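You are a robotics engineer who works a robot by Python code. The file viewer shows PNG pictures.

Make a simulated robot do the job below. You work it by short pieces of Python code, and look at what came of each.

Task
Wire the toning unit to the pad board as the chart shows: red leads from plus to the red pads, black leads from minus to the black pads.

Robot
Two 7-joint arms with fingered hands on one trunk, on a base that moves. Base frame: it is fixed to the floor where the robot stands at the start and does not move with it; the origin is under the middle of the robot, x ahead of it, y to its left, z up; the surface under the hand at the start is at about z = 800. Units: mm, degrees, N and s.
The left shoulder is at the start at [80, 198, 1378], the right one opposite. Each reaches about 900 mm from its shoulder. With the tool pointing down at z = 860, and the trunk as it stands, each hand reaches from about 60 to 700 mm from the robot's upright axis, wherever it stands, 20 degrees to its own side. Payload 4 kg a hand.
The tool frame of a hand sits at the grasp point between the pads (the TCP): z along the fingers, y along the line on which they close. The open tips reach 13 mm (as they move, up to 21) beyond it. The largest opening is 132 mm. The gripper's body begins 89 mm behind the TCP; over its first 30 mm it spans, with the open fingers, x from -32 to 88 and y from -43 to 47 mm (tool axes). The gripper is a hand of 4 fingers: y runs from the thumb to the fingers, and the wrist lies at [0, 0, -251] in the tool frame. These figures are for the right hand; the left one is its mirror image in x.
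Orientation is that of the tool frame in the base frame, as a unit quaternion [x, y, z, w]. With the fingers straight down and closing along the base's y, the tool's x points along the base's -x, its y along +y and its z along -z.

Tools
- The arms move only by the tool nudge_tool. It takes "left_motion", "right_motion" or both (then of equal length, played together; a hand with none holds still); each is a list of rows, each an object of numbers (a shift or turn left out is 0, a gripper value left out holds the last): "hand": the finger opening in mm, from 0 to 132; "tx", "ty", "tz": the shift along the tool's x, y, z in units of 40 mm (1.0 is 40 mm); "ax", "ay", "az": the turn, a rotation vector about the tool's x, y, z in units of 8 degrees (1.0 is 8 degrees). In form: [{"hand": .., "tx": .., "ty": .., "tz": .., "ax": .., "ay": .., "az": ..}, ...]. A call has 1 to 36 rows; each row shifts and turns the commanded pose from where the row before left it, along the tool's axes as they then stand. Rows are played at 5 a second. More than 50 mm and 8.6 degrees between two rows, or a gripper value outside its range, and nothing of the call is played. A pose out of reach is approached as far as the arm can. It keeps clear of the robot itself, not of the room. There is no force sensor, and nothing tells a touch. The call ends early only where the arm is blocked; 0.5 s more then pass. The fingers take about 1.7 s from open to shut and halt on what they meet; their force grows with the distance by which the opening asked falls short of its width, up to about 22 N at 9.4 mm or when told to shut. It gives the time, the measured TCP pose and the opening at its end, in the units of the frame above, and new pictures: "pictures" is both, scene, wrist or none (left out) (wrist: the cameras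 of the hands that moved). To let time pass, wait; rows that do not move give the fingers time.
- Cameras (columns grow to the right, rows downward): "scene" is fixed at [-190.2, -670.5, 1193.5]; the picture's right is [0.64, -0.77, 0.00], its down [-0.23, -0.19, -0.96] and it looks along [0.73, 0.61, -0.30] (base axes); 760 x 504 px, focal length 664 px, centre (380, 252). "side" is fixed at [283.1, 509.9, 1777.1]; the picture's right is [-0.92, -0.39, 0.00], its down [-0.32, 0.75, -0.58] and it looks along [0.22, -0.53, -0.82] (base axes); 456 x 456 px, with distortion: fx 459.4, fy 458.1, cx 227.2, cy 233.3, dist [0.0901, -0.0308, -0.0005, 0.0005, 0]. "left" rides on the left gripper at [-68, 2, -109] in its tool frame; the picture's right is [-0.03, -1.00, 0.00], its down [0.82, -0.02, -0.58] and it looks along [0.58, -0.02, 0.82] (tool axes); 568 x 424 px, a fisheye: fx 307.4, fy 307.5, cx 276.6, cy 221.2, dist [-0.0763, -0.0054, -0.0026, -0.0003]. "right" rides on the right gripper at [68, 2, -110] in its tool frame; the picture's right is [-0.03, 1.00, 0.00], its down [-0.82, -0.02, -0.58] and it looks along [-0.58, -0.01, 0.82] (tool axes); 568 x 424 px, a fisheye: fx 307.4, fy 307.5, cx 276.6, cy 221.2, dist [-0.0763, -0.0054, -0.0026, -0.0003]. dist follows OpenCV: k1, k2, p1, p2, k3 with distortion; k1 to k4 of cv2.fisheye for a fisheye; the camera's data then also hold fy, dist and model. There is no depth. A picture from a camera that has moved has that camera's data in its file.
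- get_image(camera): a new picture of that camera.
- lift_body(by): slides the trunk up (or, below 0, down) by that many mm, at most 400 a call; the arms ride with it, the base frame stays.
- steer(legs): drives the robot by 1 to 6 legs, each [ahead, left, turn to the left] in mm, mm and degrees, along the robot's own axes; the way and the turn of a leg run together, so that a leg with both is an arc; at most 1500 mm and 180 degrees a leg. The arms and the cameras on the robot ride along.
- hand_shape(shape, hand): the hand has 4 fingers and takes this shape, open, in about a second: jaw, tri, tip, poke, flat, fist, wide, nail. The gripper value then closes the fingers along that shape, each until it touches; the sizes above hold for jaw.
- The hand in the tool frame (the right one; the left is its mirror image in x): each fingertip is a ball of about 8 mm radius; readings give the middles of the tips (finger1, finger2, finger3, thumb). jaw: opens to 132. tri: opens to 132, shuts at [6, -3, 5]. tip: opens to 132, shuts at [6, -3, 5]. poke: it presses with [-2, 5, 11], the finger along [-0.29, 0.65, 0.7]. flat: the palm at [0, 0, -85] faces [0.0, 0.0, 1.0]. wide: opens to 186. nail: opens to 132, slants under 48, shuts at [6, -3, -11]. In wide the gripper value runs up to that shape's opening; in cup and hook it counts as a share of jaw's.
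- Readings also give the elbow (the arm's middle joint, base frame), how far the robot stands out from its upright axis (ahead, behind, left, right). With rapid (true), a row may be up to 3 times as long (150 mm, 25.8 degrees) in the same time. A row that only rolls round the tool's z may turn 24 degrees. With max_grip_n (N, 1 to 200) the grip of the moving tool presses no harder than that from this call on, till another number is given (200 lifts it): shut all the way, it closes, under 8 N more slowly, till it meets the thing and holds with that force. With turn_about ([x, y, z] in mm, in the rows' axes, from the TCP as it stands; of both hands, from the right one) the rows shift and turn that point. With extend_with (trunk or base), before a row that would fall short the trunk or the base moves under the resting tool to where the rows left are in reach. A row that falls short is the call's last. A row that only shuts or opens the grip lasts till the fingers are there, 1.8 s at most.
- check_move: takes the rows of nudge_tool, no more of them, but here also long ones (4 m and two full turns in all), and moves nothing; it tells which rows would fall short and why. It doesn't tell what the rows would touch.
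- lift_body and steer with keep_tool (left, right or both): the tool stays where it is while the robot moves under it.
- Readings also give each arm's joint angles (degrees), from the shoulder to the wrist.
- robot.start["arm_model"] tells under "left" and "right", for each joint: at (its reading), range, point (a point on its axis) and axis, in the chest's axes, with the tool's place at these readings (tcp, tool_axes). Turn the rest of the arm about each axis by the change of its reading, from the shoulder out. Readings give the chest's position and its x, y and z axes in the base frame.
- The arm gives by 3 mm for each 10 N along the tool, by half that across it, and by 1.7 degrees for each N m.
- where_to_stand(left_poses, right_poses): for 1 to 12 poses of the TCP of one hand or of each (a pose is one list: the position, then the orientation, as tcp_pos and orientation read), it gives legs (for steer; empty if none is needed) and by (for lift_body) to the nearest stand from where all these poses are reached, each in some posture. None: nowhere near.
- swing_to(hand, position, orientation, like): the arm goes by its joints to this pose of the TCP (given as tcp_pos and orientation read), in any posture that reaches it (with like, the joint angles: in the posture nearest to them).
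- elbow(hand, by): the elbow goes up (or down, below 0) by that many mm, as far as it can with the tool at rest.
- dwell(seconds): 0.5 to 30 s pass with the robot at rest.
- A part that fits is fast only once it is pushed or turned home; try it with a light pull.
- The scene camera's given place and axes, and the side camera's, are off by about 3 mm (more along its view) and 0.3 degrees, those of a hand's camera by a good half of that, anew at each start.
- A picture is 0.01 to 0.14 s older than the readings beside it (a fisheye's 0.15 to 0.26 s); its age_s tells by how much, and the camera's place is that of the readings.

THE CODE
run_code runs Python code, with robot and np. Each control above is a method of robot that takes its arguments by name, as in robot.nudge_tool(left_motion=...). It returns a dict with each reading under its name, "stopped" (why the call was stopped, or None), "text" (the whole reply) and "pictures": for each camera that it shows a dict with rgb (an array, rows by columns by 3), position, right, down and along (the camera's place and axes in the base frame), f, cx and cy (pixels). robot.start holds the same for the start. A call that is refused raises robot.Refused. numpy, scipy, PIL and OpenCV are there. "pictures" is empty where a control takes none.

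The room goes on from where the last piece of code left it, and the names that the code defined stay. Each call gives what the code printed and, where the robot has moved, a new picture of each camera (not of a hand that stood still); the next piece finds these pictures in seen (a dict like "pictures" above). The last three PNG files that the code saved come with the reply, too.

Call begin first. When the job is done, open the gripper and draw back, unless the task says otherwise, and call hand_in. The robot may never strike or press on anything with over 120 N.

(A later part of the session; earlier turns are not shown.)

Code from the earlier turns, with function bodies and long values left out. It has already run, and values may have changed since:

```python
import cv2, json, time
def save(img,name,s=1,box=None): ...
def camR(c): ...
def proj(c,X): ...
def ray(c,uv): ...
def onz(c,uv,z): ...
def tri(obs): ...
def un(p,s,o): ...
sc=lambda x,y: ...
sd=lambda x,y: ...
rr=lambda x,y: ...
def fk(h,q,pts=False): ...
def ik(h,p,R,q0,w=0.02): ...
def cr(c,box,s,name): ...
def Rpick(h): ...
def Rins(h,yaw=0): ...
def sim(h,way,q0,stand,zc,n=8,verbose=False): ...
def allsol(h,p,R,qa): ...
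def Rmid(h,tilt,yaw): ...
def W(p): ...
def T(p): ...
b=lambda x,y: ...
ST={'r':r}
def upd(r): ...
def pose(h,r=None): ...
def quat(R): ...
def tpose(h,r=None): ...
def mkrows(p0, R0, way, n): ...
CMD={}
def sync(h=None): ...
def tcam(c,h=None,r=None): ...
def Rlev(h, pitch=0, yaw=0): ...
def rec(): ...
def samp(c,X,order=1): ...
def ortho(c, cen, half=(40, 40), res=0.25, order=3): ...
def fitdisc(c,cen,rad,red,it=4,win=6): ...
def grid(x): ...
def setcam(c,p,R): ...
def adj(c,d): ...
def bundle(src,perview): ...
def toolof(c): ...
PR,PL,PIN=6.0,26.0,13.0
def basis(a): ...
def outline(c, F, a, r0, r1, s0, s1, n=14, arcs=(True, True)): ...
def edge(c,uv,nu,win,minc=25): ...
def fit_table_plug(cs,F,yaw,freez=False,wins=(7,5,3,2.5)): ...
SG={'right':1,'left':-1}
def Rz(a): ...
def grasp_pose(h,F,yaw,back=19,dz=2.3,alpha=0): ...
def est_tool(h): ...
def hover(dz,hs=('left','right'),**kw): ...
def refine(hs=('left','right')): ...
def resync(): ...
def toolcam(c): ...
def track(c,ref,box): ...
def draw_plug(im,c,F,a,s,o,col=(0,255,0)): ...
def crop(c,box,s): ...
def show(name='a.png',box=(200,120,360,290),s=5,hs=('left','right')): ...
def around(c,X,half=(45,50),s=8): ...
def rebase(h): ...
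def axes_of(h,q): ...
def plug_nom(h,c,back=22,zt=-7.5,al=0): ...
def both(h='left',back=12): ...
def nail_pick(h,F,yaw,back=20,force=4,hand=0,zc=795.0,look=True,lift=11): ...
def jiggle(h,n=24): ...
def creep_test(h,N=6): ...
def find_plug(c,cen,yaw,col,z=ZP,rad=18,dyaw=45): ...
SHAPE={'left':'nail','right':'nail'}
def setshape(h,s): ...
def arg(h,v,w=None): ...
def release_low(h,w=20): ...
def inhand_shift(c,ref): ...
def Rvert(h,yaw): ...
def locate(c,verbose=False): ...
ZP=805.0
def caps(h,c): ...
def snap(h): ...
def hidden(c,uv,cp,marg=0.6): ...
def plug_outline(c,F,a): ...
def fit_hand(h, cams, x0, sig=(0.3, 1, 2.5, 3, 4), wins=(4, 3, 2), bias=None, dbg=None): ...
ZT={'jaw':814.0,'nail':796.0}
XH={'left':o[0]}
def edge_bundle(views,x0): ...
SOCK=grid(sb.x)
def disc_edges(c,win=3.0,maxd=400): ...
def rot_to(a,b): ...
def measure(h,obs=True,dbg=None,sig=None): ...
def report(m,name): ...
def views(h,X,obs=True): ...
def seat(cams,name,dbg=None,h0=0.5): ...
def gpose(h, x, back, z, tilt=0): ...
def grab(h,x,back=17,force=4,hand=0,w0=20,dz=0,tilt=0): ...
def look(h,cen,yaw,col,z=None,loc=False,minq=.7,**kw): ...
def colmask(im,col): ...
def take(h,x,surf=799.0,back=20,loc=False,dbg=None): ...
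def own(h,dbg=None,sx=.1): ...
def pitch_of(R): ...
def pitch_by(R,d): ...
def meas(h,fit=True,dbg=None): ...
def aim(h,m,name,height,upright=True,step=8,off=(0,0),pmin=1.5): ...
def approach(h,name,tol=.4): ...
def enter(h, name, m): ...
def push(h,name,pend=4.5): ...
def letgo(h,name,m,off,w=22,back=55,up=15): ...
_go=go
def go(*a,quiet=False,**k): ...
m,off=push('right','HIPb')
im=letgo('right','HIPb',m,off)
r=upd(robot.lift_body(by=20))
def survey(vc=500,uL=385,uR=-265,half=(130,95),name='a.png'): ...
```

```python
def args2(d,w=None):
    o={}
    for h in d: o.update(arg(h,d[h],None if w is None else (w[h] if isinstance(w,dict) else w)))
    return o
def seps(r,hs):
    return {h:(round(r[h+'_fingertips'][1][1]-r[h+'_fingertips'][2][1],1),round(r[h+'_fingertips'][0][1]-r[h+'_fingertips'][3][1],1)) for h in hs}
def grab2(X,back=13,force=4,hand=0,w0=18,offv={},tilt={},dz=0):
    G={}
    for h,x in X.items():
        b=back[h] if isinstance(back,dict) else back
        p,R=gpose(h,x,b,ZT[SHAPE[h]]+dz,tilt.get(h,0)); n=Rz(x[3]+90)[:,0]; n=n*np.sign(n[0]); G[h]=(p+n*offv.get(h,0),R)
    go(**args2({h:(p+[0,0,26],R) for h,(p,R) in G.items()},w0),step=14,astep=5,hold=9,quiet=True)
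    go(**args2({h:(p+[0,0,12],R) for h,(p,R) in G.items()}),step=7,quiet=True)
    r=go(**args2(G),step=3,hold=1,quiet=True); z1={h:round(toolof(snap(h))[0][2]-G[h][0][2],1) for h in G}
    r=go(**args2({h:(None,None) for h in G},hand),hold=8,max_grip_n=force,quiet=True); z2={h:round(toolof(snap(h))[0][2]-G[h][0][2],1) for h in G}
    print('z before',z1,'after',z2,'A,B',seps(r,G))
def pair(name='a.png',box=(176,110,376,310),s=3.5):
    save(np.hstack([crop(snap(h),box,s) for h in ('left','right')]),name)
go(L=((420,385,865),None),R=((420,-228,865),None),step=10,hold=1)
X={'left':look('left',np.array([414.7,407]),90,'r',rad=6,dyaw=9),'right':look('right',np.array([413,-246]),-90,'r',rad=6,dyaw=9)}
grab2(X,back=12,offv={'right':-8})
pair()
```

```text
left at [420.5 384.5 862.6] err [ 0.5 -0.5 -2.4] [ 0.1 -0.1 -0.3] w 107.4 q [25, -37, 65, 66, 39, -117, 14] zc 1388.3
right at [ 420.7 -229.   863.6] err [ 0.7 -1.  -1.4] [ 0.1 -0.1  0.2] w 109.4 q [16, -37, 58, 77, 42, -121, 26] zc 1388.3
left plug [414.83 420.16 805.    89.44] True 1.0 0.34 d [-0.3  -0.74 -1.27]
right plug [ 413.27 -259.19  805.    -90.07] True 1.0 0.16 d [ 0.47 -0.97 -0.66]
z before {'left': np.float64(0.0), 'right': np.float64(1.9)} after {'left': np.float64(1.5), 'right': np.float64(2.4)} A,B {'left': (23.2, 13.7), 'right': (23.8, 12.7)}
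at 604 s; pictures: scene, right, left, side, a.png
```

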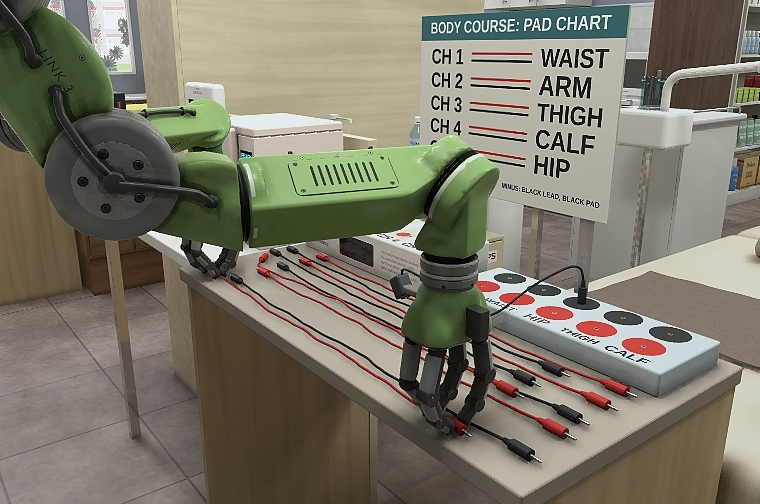

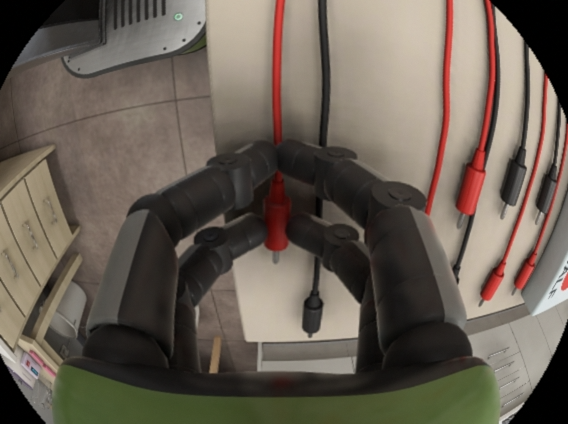

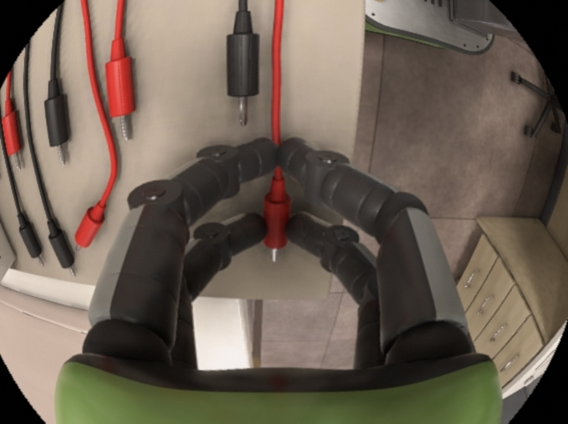

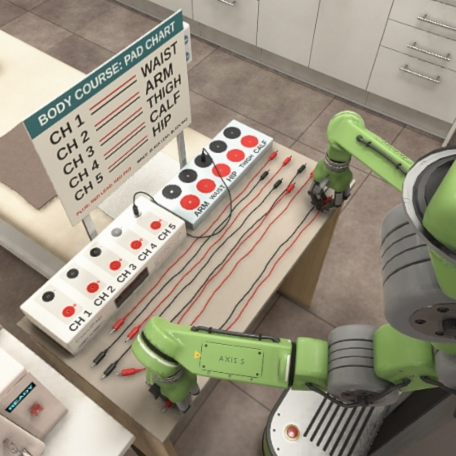

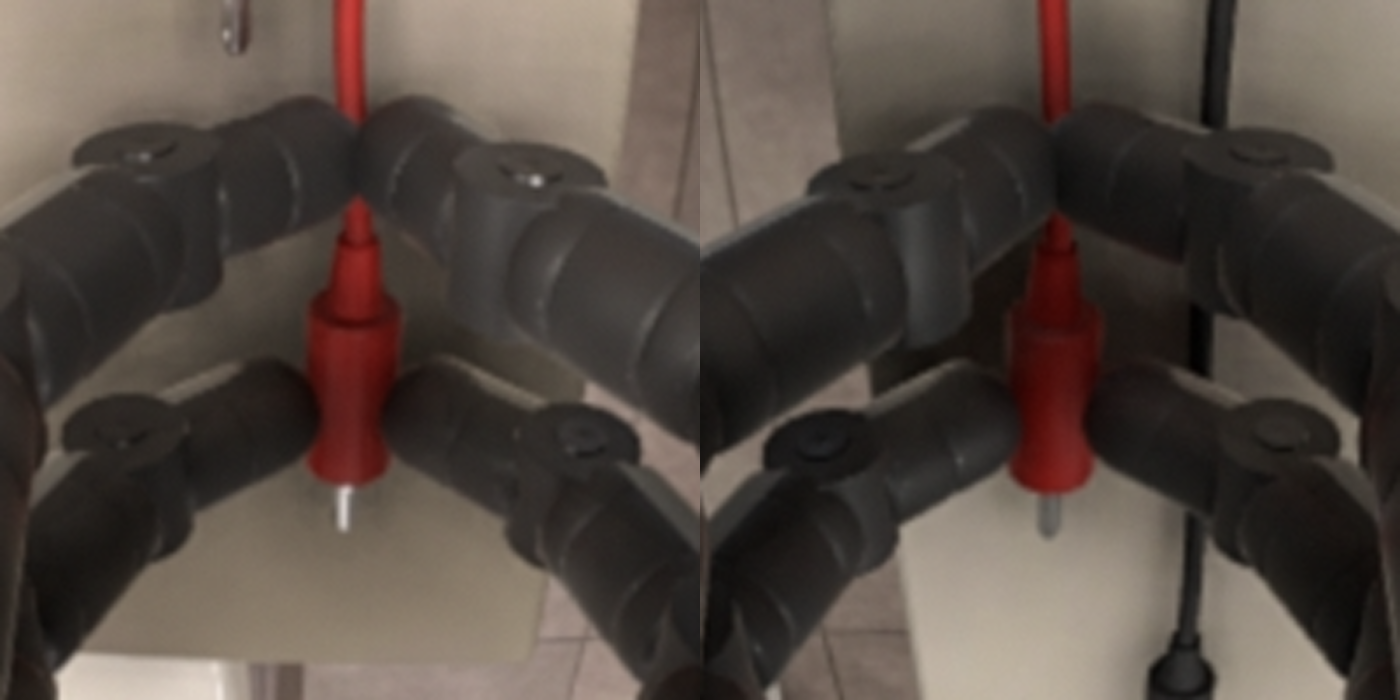

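```python
def carry(tg,lift=50,step=16,zrel=2.5):
    # tg: {hand:(dv,du,dyaw)} shift of the held plug
    w={}
    for h,(dv,du,dy) in tg.items():
        p,R=CMD[h]; A=p+R@np.array([-18.*SG[h],0,5]); R2=Rz(dy)@R; p2=A+[dv,du,0]-R2@np.array([-18.*SG[h],0,5]); inw=np.array([0,3.*SG[h],0])
        w[h]=[(p+inw+[0,0,lift],R),(p2+inw+[0,0,lift],R2),(p2+[0,0,12],R2),(p2+[0,0,zrel+1],R2)]
    r=go(**args2(w),step=step,astep=4,quiet=True); print('carried',seps(r,tg))
    go(**args2({h:(None,None) for h in tg},19),hold=5,quiet=True)
    go(**args2({h:(CMD[h][0]+[0,0,48],None) for h in tg}),step=14,quiet=True)
carry({'left':(50,0,0),'right':(60,0,0)})
go(L=((432,320,868),Rpick('left')),R=((432,-300,868),Rpick('right')),wl=100,wr=100,step=15,hold=5,quiet=True)
cs=survey(460,350,-280,(85,95))
```

```text
carried {'left': (23.2, 13.7), 'right': (23.8, 12.7)}
at 613 s; pictures: scene, right, left, side, a.png
```

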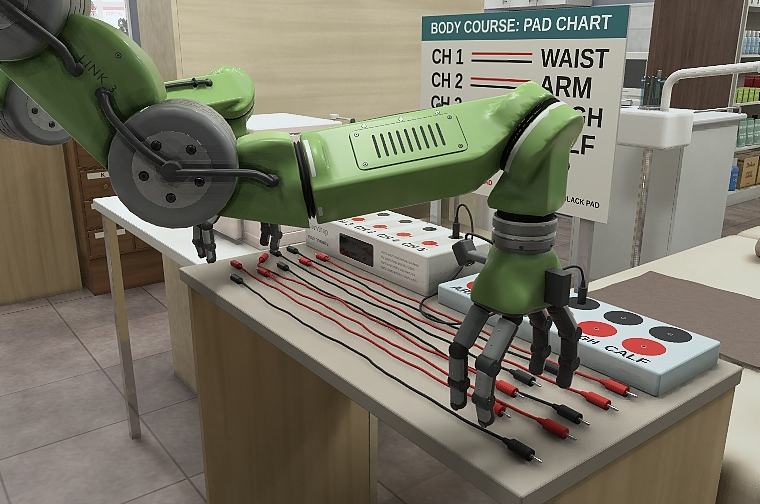

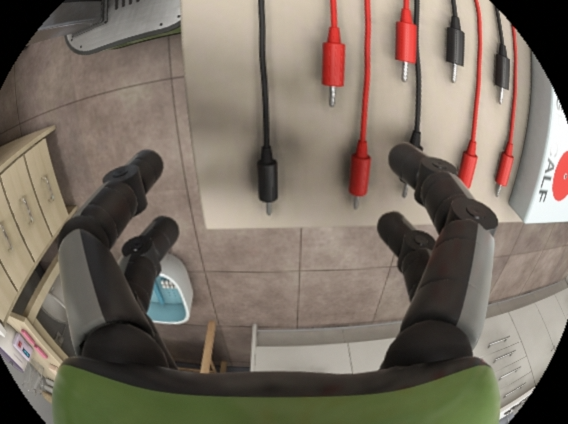

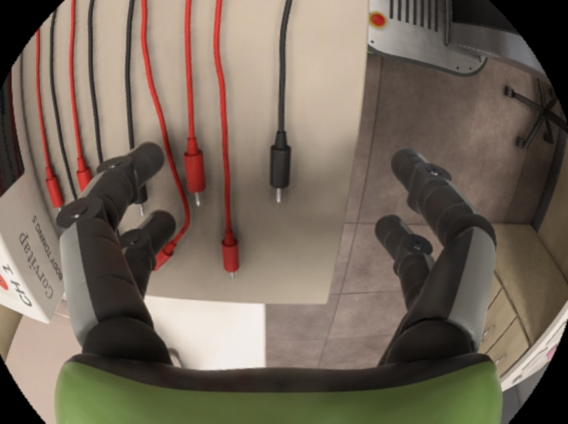

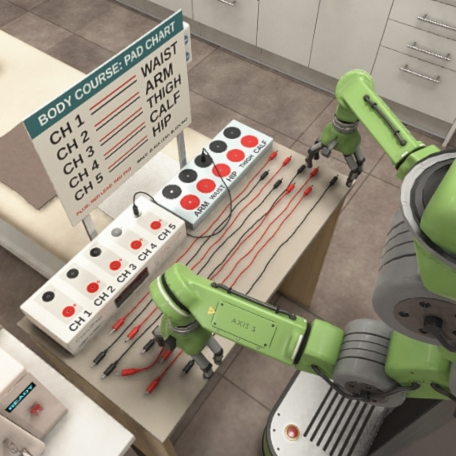

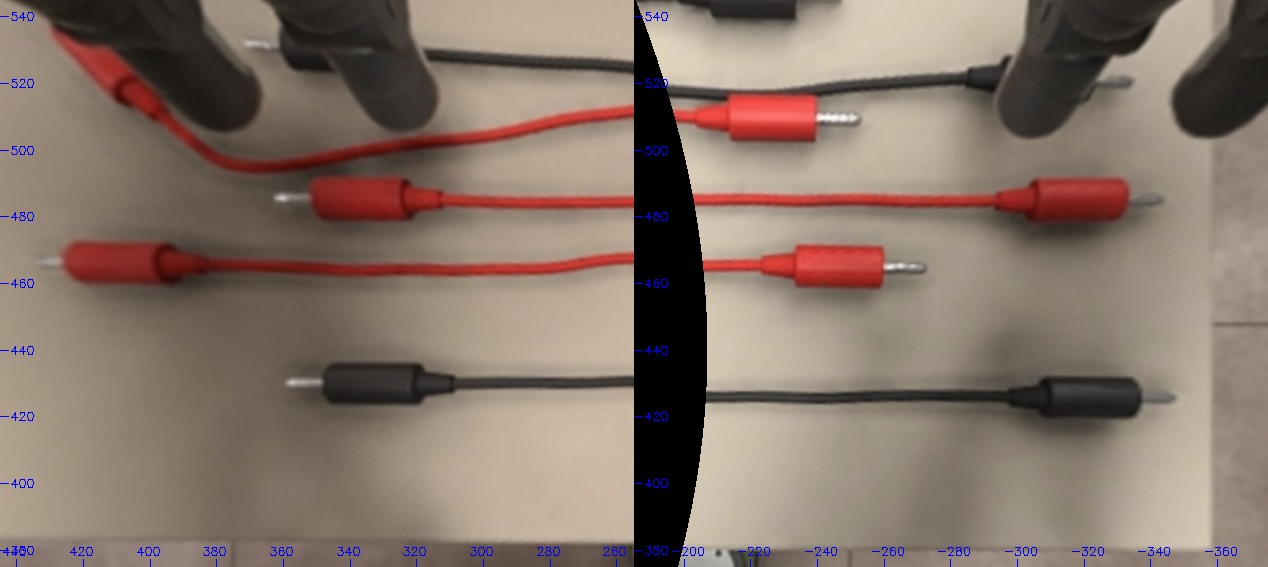

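```python
X={'left':look('left',np.array([430,332]),90,'b',rad=6,dyaw=9),'right':look('right',np.array([426,-322]),-90,'b',rad=6,dyaw=9)}
grab2(X,back=12)
carry({'left':(407-X['left'][0],8,0),'right':(407-X['right'][0],8,0)},lift=14)
def take2(cen,col,yaw=(90,-90),back=21,hs=('left','right'),dyaw=15):
    for h in hs:
        if SHAPE[h]!='nail': setshape(h,'nail')
    Y=dict(zip(('left','right'),yaw))
    go(**args2({h:(np.array([cen[h][0],cen[h][1],862.])-Rz(Y[h])[:,0]*8,Rvert(h,Y[h])) for h in hs},80),step=14,astep=5,hold=6,quiet=True)
    X={h:look(h,np.array(cen[h],float),Y[h],col,rad=8,dyaw=dyaw,minq=.6) for h in hs}
    grab2(X,back=back,force=5,w0=21); dbg=[]
    for h in hs:
        o=fit_hand(h,[snap(h)],np.array([-SG[h]*(18+back-.5),0.3,-7.5,0,0]),sig=(2,1.5,.2,3,.3),wins=(5,4,3,2),dbg=dbg); XH[h]=o[0]; print(h,'in hand',o[0],o[3])
    go(**args2({h:(CMD[h][0]+[0,2*SG[h],16],None) for h in hs}),step=8,hold=1,quiet=True)
    for h in hs: own(h,dbg)
    save(np.hstack(dbg),'a.png',.8)
take2({'left':(407,340),'right':(407,-314)},'b')
```

```text
left plug [430.15 345.25 805.    89.43] False 0.97 0.34 d [-0.25 -0.94  1.03]
right plug [ 425.8  -333.66  805.    -90.88] True 0.86 0.37 d [-0.38 -0.16 -1.11]
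z before {'left': np.float64(1.1), 'right': np.float64(0.6)} after {'left': np.float64(1.2), 'right': np.float64(1.7)} A,B {'left': (24.2, 14.0), 'right': (23.4, 12.1)}
carried {'left': (24.2, 14.0), 'right': (23.4, 12.1)}
STOPPED: stopped in row 4 (left hand): the arm was blocked (arm near the robot's body); the commanded pose is now the measured one
t: 625.6
left_tcp_pos: [467.8, 228.1, 845.6]
left_orientation: [0.783, 0.622, 0.002, 0.002]
left_width: 19.9
left_shape: jaw
left_fingertips: [[-17.5, 17.2, 4.4], [18.1, 17.6, 5.0], [18.1, -17.7, 5.0], [-17.6, -17.5, 5.2]]
left_joint angles: [15.8, -41.3, 60.8, 74.8, 38.5, -115.2, 21.9]
left_elbow: [161.3, 211.3, 1108.8]
right_tcp_pos: [332.7, -376.3, 846.0]
right_orientation: [0.784, 0.62, 0.0, 0.0]
right_width: 19.7
right_shape: jaw
right_fingertips: [[17.6, 17.8, 5.2], [-17.9, 16.5, 4.4], [-17.9, -18.2, 4.7], [19.3, -16.7, 4.5]]
right_joint angles: [28.2, -33.5, 56.4, 73.2, 40.1, -118.4, 12.6]
right_elbow: [99.7, -174.3, 1102.5]
left joints allow a turn about the tool's z of: [200.0, 0.0]
right joints allow a turn about the tool's z of: [160.0, -190.0]
trunk travel left (down, up): [-793.0, 47.0]
robot x, y, heading: [58.3, 37.7, -12.5]
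stands out: [416.0, 275.0, 333.0, 402.0]
chest position: [62.4, 36.8, 1382.4]
chest axes: [[0.976, -0.218, -0.0013], [0.218, 0.976, 0.0002], [0.0012, -0.0004, 1.0]]
stopped in row 4 (left hand): the arm was blocked (arm near the robot's body); the commanded pose is now the measured one
Traceback (most recent call last):
  File "code70", line 4, in <module>
    carry({'left':(407-X['left'][0],8,0),'right':(407-X['right'][0],8,0)},lift=14)
    ~~~~~^^^^^^^^^^^^^^^^^^^^^^^^^^^^^^^^^^^^^^^^^^^^^^^^^^^^^^^^^^^^^^^^^^^^^^^^^
  File "code69", line 10, in carry
    go(**args2({h:(CMD[h][0]+[0,0,48],None) for h in tg}),step=14,quiet=True)
    ~~^^^^^^^^^^^^^^^^^^^^^^^^^^^^^^^^^^^^^^^^^^^^^^^^^^^^^^^^^^^^^^^^^^^^^^^
  File "code65", line 26, in go
    return _go(*a,quiet=quiet,**k)
  File "code15", line 44, in go
    print(r['text']); sync(); raise RuntimeError('stopped')
                              ^^^^^^^^^^^^^^^^^^^^^^^^^^^^^
RuntimeError: stopped
at 626 s; pictures: scene, right, left, side
```

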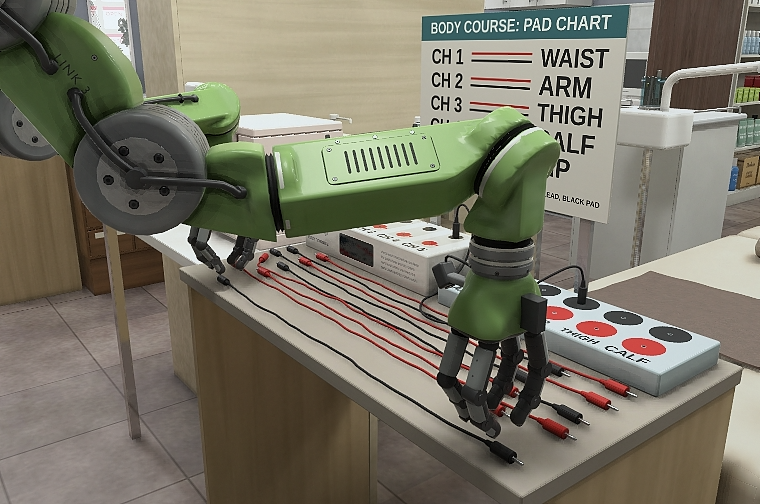

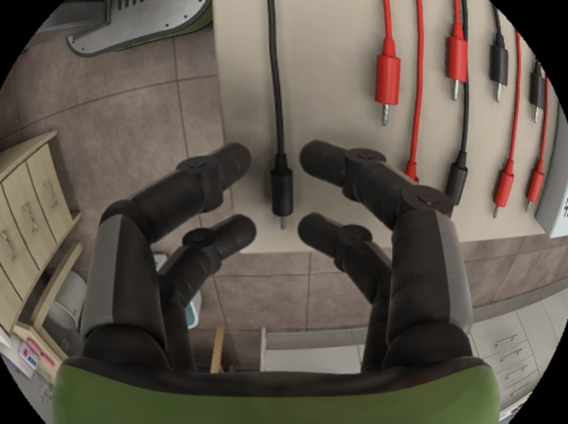

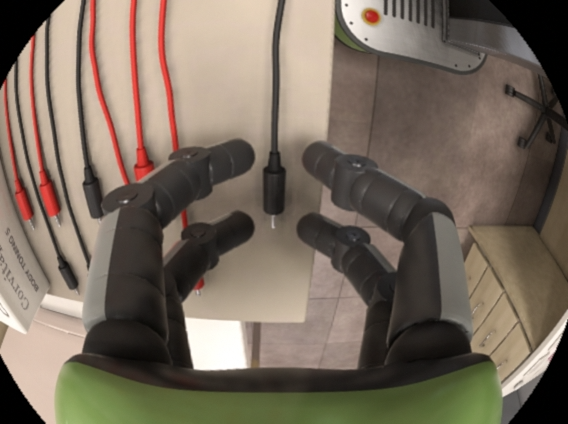

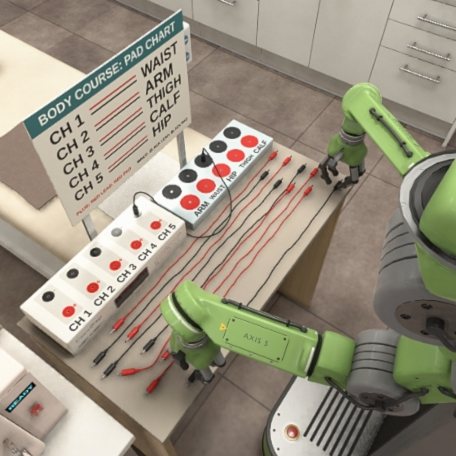

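```python
r=upd(robot.lift_body(by=15)); r=upd(robot.steer(legs=[[-30,0,0]])); resync(); print(r['robot x, y, heading'],r['chest position'],CMD['left'][0],CMD['right'][0])
def take2(cen,col,yaw=(90,-90),back=21,hs=('left','right'),dyaw=15):
    for h in hs:
        if SHAPE[h]!='nail': setshape(h,'nail')
    Y=dict(zip(('left','right'),yaw))
    go(**args2({h:(np.array([cen[h][0],cen[h][1],862.])-Rz(Y[h])[:,0]*8,Rvert(h,Y[h])) for h in hs},80),step=14,astep=5,hold=6,quiet=True)
    X={h:look(h,np.array(cen[h],float),Y[h],col,rad=8,dyaw=dyaw,minq=.6) for h in hs}
    grab2(X,back=back,force=5,w0=21); dbg=[]
    for h in hs:
        o=fit_hand(h,[snap(h)],np.array([-SG[h]*(18+back-.5),0.3,-7.5,0,0]),sig=(2,1.5,.2,3,.3),wins=(5,4,3,2),dbg=dbg); XH[h]=o[0]; print(h,'in hand',o[0],o[3])
    go(**args2({h:(CMD[h][0]+[0,2*SG[h],16],None) for h in hs}),step=8,hold=1,quiet=True)
    for h in hs: own(h,dbg)
    save(np.hstack(dbg),'a.png',.8)
take2({'left':(407,340),'right':(407,-314)},'b')
```

```text
STOPPED: stopped in leg 1: the robot was blocked (arm near the robot's body); the commanded pose is now the measured one
[31.4, 43.6, -12.3] [35.8, 42.3, 1397.0] [382.02 324.51 860.44] [ 380.87 -295.19  862.14]
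left plug [408.35 353.26 805.    89.74] False 0.99 0.35 d [-0.89 -1.2  -0.27]
right plug [ 408.83 -326.05  805.    -90.58] True 0.91 0.21 d [ 0.21 -0.15 -0.19]
z before {'left': np.float64(0.7), 'right': np.float64(1.2)} after {'left': np.float64(1.2), 'right': np.float64(1.4)} A,B {'left': (25.1, 13.9), 'right': (24.6, 14.3)}
left in hand [38.76  1.08 -7.55 -0.55  0.01] [21]
right in hand [-39.57   0.31  -7.48   1.37   0.13] [27]
left in hand [38.75  1.07 -7.47 -0.63  1.35] [36] pinch z -7.96
right in hand [-39.56   0.59  -6.65   1.78   2.19] [35] pinch z -7.48
at 642 s; pictures: scene, right, left, side, a.png
```

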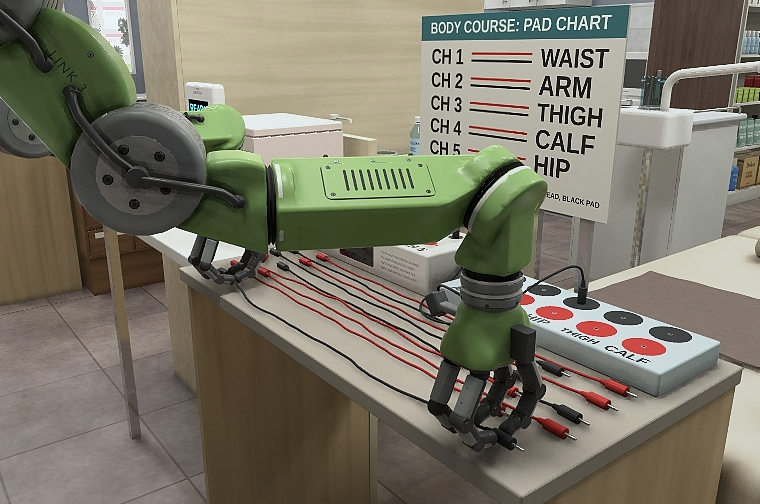

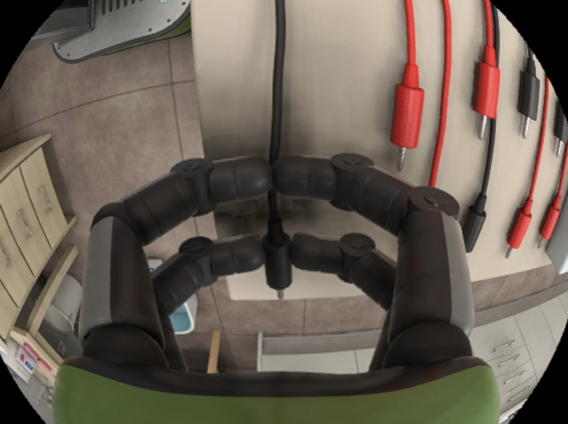

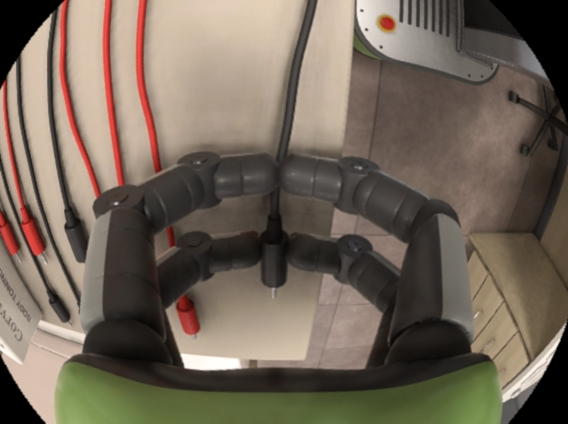

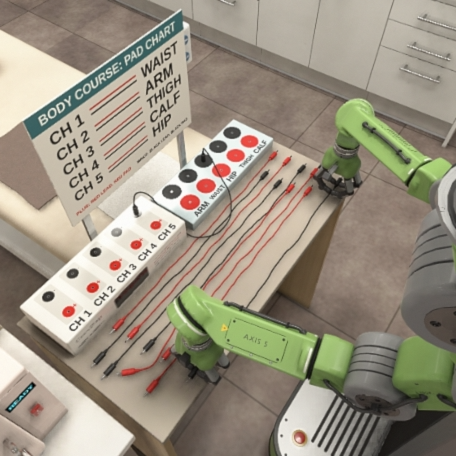

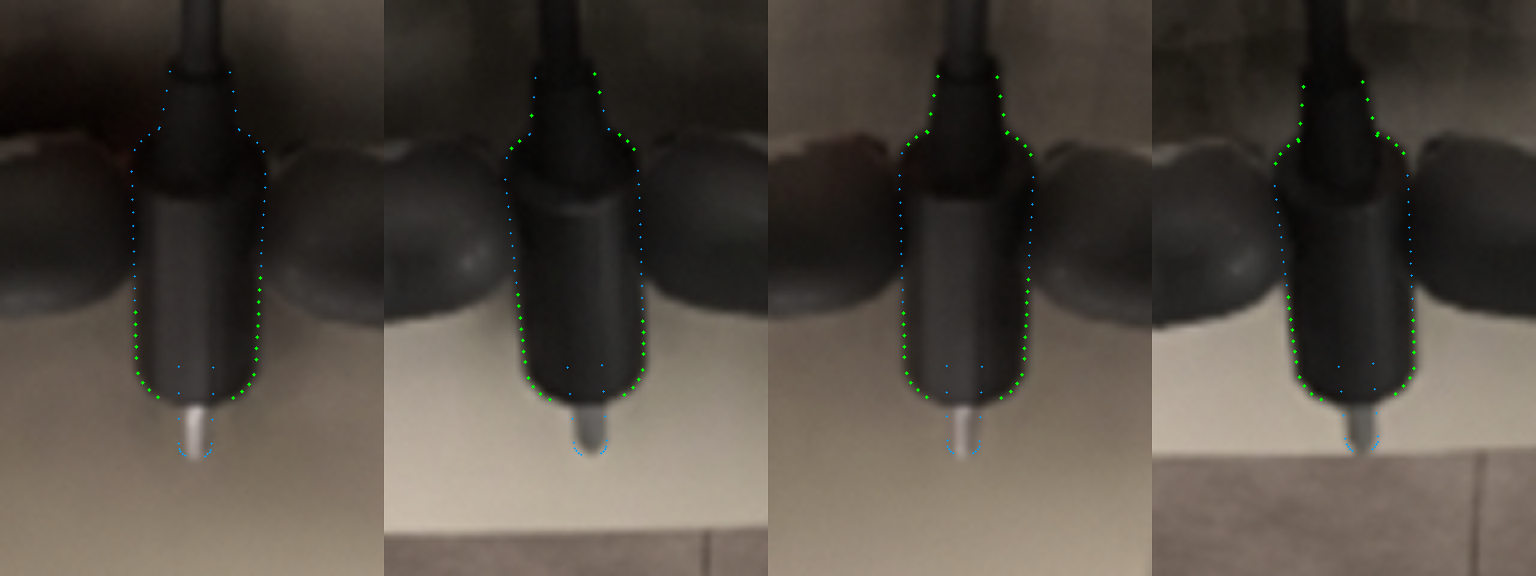

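```python
c=toolcam(snap('left'))
for nm,uv in [('knuckle',(118,198)),('distal',(201,161)),('distal2',(358,163)),('outer',(97,205))]:
    d=ray(c,uv)[0]; t=(-28-c['position'][0])/d[0]; print(nm,c['position']+d*t)
for h in SG: XH[h]=XH[h]+[SG[h]*1.05,0,-1.05,0,0]
go(L=[((470,310,880),Rpick('left')),((540,300,960),Rmid('left',30,15))],R=[((470,-250,880),Rpick('right')),((540,-170,950),Rmid('right',30,15))],step=12,astep=3,quiet=True)
r=upd(robot.lift_body(by=-45)); 
for h in SG: CMD[h]=(CMD[h][0]+[0,0,-45],CMD[h][1])
go(L=[((610,310,965),Rlev('left',30,35)),((680,325,965),Rlev('left',5,14))],R=[((610,-90,950),Rlev('right',30,40)),((680,-30,940),Rlev('right',5,28))],step=12,astep=3,hold=1)
dbg=[]
for h in ('left','right'): own(h,dbg)
save(np.hstack(dbg),'a.png',.7)
```

```text
knuckle [-28.    46.57 -44.09]
distal [-28.    26.14 -20.55]
distal2 [-28.   -26.25 -19.01]
outer [-28.    52.44 -47.78]
left at [680.1 328.1 964.4] err [ 0.1  3.1 -0.6] [-0.3 -0.2  0.1] w 1.8 q [23, -17, 45, 56, 101, -43, 7] zc 1347.9
right at [678.7 -30.  941.4] err [-1.3 -0.   1.4] [ 0.1 -0.   0. ] w 2.2 q [0, -12, 32, 63, 102, -32, 2] zc 1347.9
left in hand [37.69  1.13 -7.61 -0.66  2.23] [33] pinch z -8.38
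right in hand [-38.5    0.65  -6.64   1.92   3.03] [32] pinch z -7.73
at 659 s; pictures: scene, right, left, side, a.png
```

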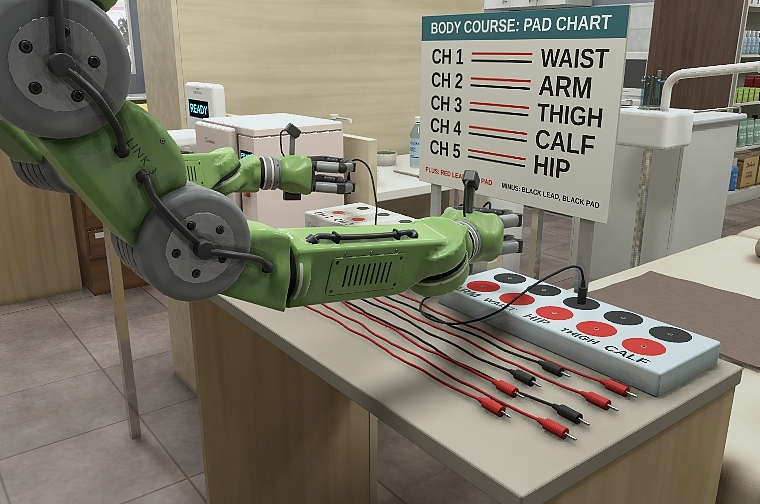

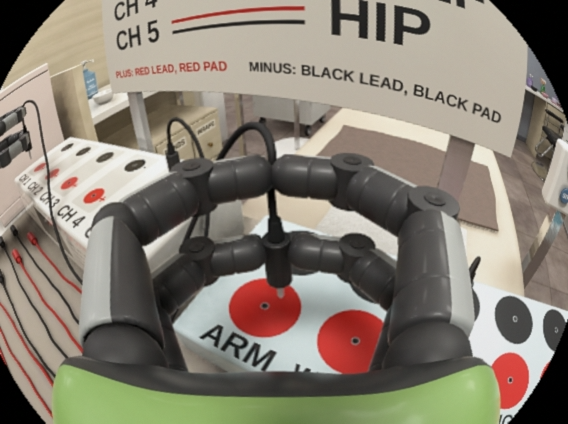

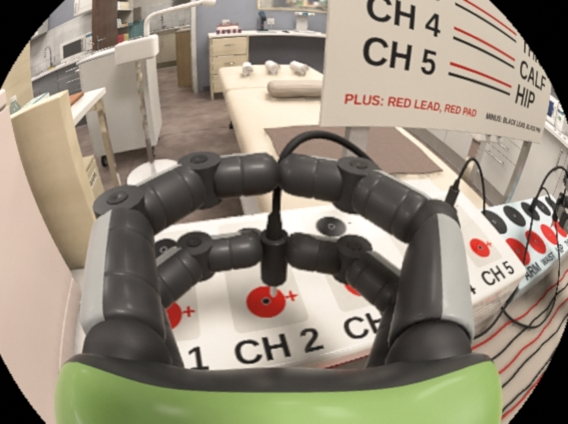

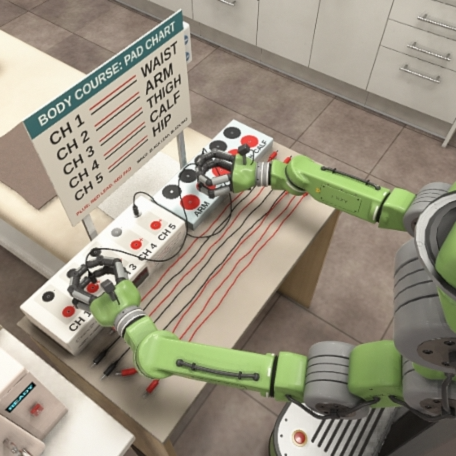

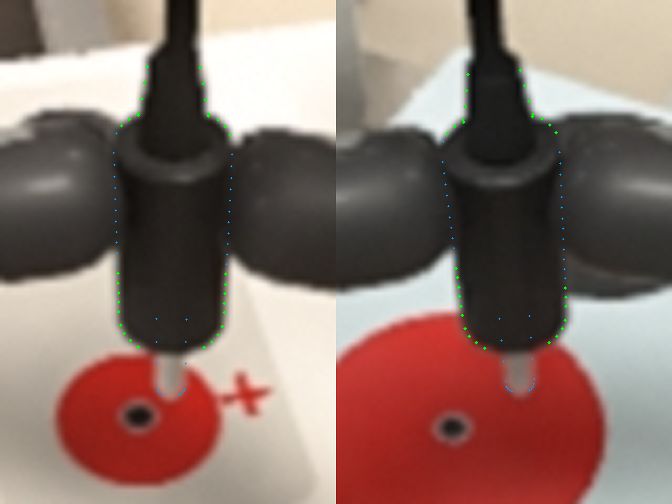

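```python
def over(h,name,height=40,yaw=None,step=12):
    p,R=CMD[h]; R=R if yaw is None else Rlev(h,pitch_of(R),yaw); x=XH[h]; tip=R@(x[:3]+PIN*np.array([-SG[h],0,np.tan(np.radians(x[4]))]))
    return (SOCK[name]+[0,0,height]-tip,R)
def enter(h,name,m):
    e0=m['tip'][2]-SOCK[name][2]
    go(**arg(h,(CMD[h][0]+[0,0,-e0-4],None)),step=1.2,hold=2,quiet='always')
    x0=XH[h].copy(); m2=meas(h,False); d=m2['tip']-SOCK[name]; m3=meas(h); print('enter: rigid tip-sock',d,'refit',m3['tip']-SOCK[name],m3['x']-x0); dx=m3['x']-x0; XH[h]=x0
    return d[2]<-2.2 and abs(dx[2])<1.3,m2
def plug_in(h,name,pend=4.0,back=55,up=18):
    m=approach(h,name); ims=[views(h,None,False)]
    ok,m=enter(h,name,m); ims.append(views(h,None,False))
    if not ok:
        save(np.hstack(ims),'a.png',1.3); raise RuntimeError('pin did not enter')
    m,off=push(h,name,pend); ims.append(views(h,None,False)); d=SOCK[name][2]-m['tip'][2]
    if d<11:
        save(np.hstack(ims),'a.png',1.3); ST['push']=(m,off); raise RuntimeError('not home')
    ims.append(letgo(h,name,m,off,back=back,up=up)); return np.hstack(ims)
go(L=over('left','2b',40),step=12,quiet=True)
save(plug_in('left','2b'),'a.png')
```

```text
tip-sock [ 0.52  0.65 11.43] tilt [-0.14  0.15] x [37.69  1.12 -7.5  -0.61  2.3 ] [33] 201
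tip-sock [-0.51  0.16  4.17] tilt [ 0.47 -0.01] x [37.69  1.13 -7.22 -0.61  3.03] [31] 188
tip-sock [ 0.56 -0.57  2.45] tilt [ 1.01 -0.15] x [37.69  1.1  -6.99 -0.64  3.58] [31] 189
tip-sock [ 0.21 -0.1   1.99] tilt [ 1.5  -0.25] x [37.69  1.11 -6.79 -0.61  4.12] [31] 192
enter: rigid tip-sock [-0.09  0.4  -2.99] refit [ 1.14 -0.39 -3.03] [-0.   -0.29  1.07 -0.8   1.38]
push (depth,lag): [(4.7, 1.9), (7.2, 1.9), (8.3, 3.3), (9.2, 4.9), (12.0, 4.6), (13.5, 4.8), (14.1, 5.9), (14.1, 7.6)]
light pull: rose 0.95
seat 2b [-0.04  1.68 -0.65  0.05  0.07] [56]
at 682 s; pictures: scene, left, side, a.png
```

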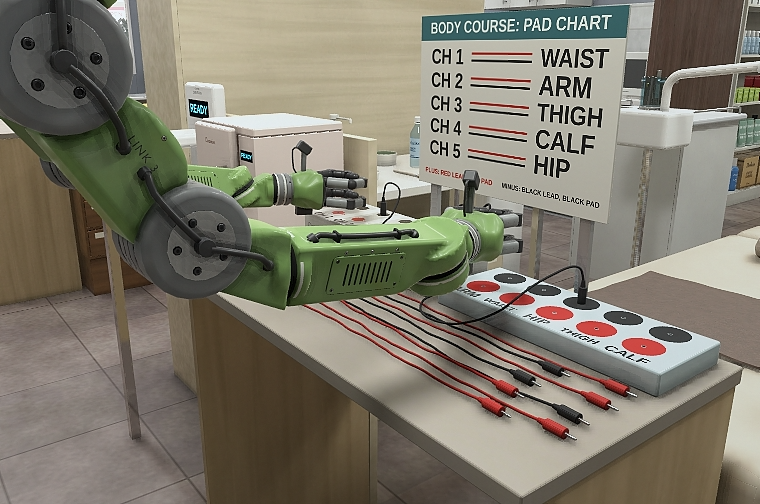

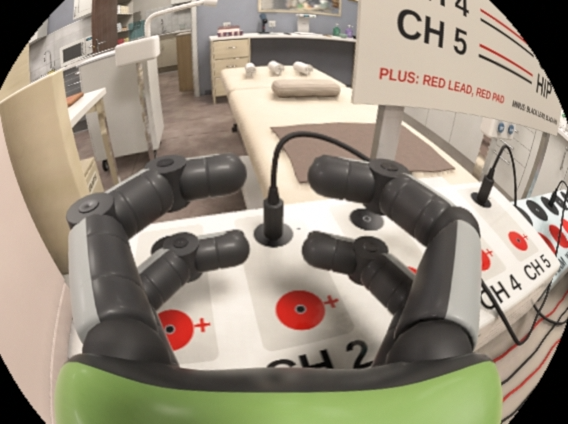

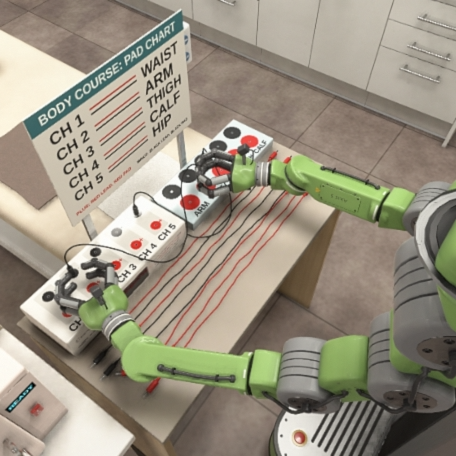

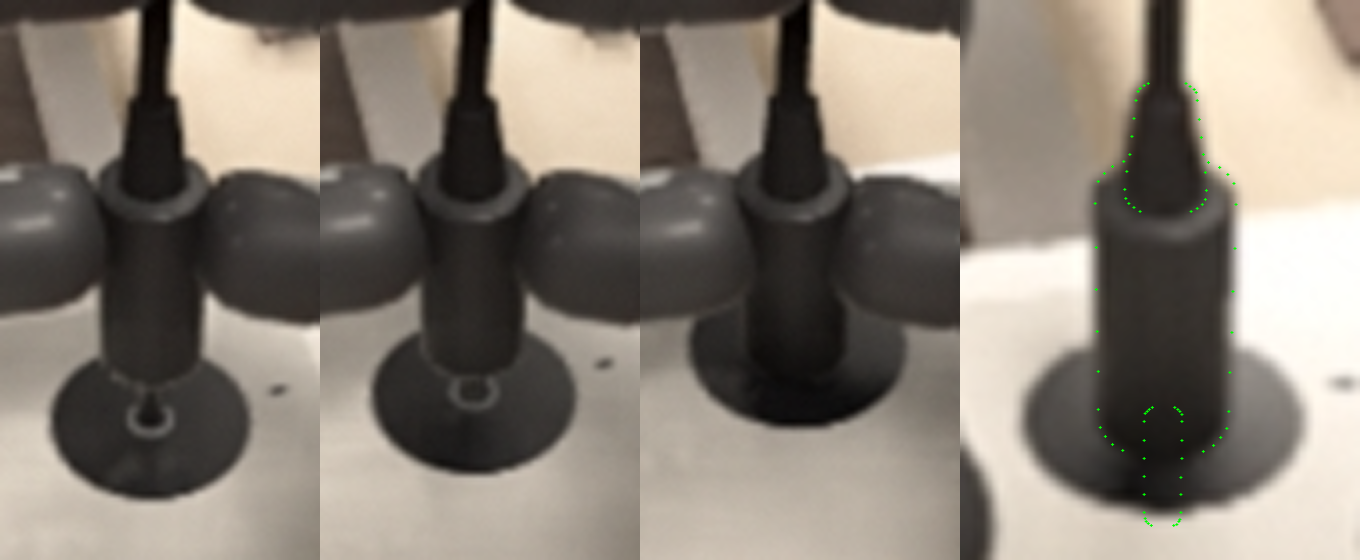

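```python
def front_contrast(h,c):
    p,R=toolof(c); x=XH[h]; a=np.array([-SG[h],np.tan(np.radians(x[3])),np.tan(np.radians(x[4]))]); a=R@a/np.linalg.norm(a)
    uv,nu,kd=outline(c,p+R@x[:3],a,PR,PR,-PL,0); e,ok,g=edge(c,uv,nu,2.5); return np.median(g[kd==2]),np.median(g[kd==1])
def meas(h,fit=True,dbg=None):
    c=locate(snap(h))
    if c['nedge']<60: raise RuntimeError('camera not located')
    p,R=toolof(c); n=None
    if fit=='auto': fc=front_contrast(h,c); fit=fc[0]>24 and fc[1]>20
    if fit:
        x,F,a,n,b=fit_hand(h,[c],XH[h],sig=(.03,.5,.7,.7,1.0),wins=(3,2),dbg=dbg); XH[h]=x
    x=XH[h]; a=np.array([-SG[h],np.tan(np.radians(x[3])),np.tan(np.radians(x[4]))]); a=R@a/np.linalg.norm(a); F=p+R@x[:3]
    return dict(c=c,x=x,F=F,a=a,n=n,tip=F+a*PIN,ne=c['nedge'],p=p,R=R)
def approach(h,name,tol=.4):
    m=meas(h,'auto'); report(m,name); aim(h,m,name,13,step=9)
    m=meas(h,'auto'); report(m,name); aim(h,m,name,4,step=4)
    for i in range(4):
        m=meas(h,False); e=m['tip']-SOCK[name]
        if np.hypot(e[0],e[1])<tol and e[2]<4.3: break
        aim(h,m,name,2.5,upright=False,step=2)
    m=meas(h,False); report(m,name); return m
go(L=((640,330,960),Rlev('left',20,20)),step=15,quiet=True)
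own('right'); p,R=over('right','ARMb',55); go(R=[(p,R),over('right','ARMb',35)],step=12,quiet=True)
save(plug_in('right','ARMb'),'a.png')
```

```text
right in hand [-38.5    0.61  -6.53   1.84   3.67] [31] pinch z -7.85
tip-sock [-1.57  0.1  35.79] tilt [-0.31 -2.  ] x [-38.49   0.62  -6.58   1.79   3.72] [32] 321
tip-sock [ 0.09 -0.28 12.3 ] tilt [-0.21 -0.22] x [-38.49   0.62  -6.58   1.79   3.72] None 375
tip-sock [-0.01 -0.39  2.08] tilt [0.1  0.15] x [-38.49   0.62  -6.58   1.79   3.72] None 386
enter: rigid tip-sock [ 0.3   0.86 -2.85] refit [ 0.67  0.98 -2.87] [ 0.    0.04  0.45  0.12 -0.27]
push (depth,lag): [(4.6, 2.0), (7.0, 2.1), (8.0, 3.7), (9.3, 4.8), (10.1, 6.6), (13.2, 6.0), (14.1, 6.7), (14.4, 8.2)]
light pull: rose 1.14
seat ARMb [ 0.2   0.53  0.04 -0.02  0.17] [56]
at 707 s; pictures: scene, right, left, side, a.png
```

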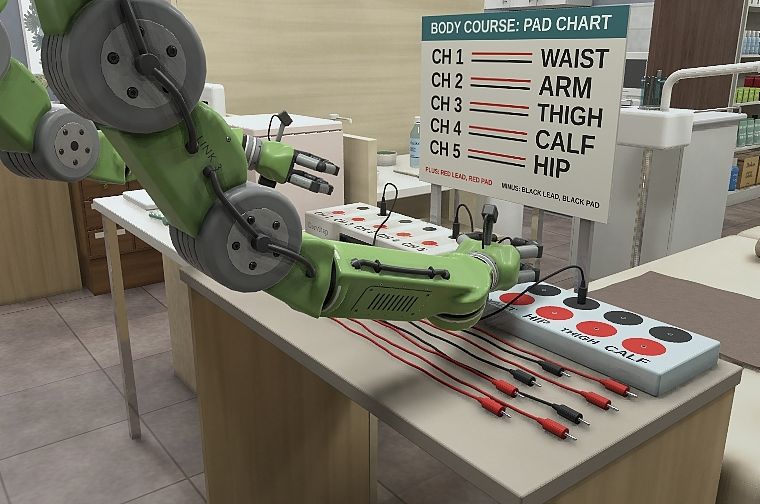

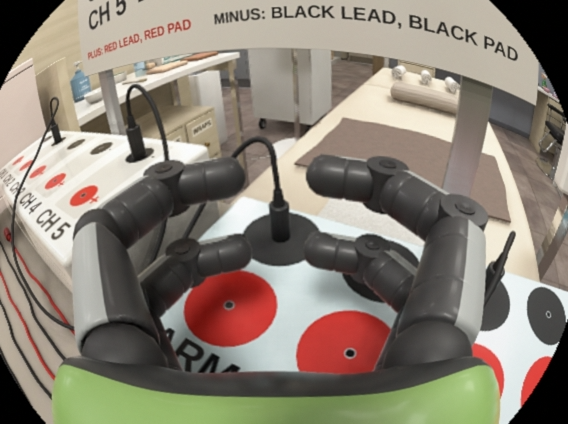

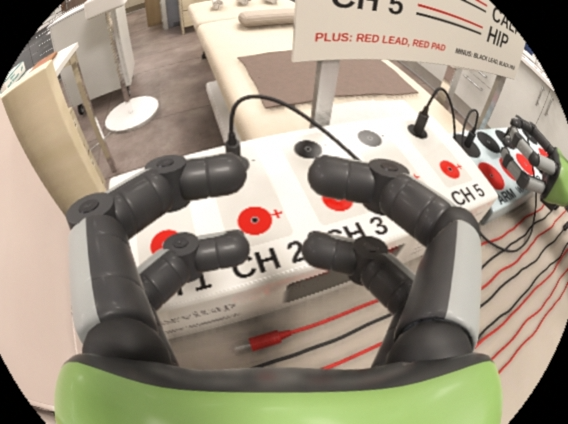

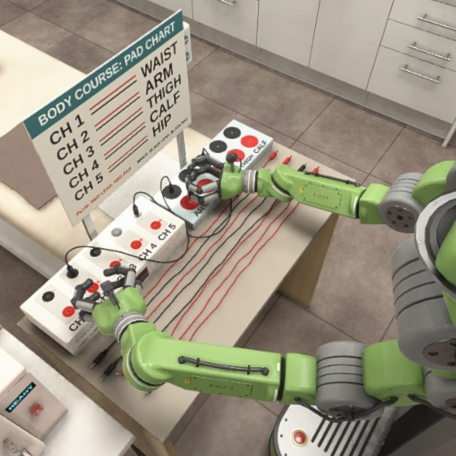

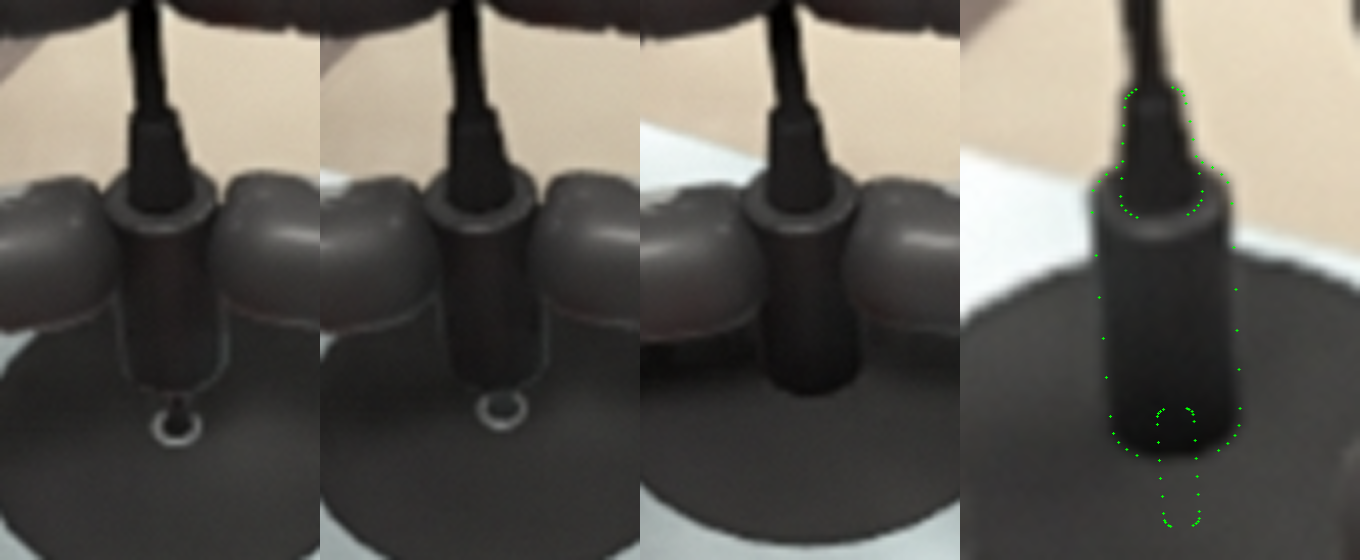

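```python
def trunk(z):
    by=float(z-ST['r']['chest position'][2]); upd(robot.lift_body(by=by))
    for h in SG: CMD[h]=(CMD[h][0]+[0,0,by],CMD[h][1])
def home(uL=370,uR=-250,v=520,zc=1395):
    pl,pr=CMD['left'][0],CMD['right'][0]
    go(L=[((630,min(pl[1],330),965),Rlev('left',30,30)),((570,310,950),Rmid('left',35,15))],R=[((630,np.clip(pr[1],-230,-90),940),Rlev('right',30,38)),((570,-200,930),Rmid('right',35,15))],step=22,astep=5,quiet=True)
    trunk(zc)
    go(L=((v,uL,900),Rpick('left')),R=((v,uR,900),Rpick('right')),step=22,astep=5,quiet=True)
    for h in SG: setshape(h,'jaw')
    go(L=((v,uL,885),None),R=((v,uR,885),None),wl=110,wr=110,step=15,hold=3,quiet=True)
home(375,-265,535)
cs=survey(535,380,-265,(105,100))
```

```text
at 717 s; pictures: scene, right, left, side, a.png
```

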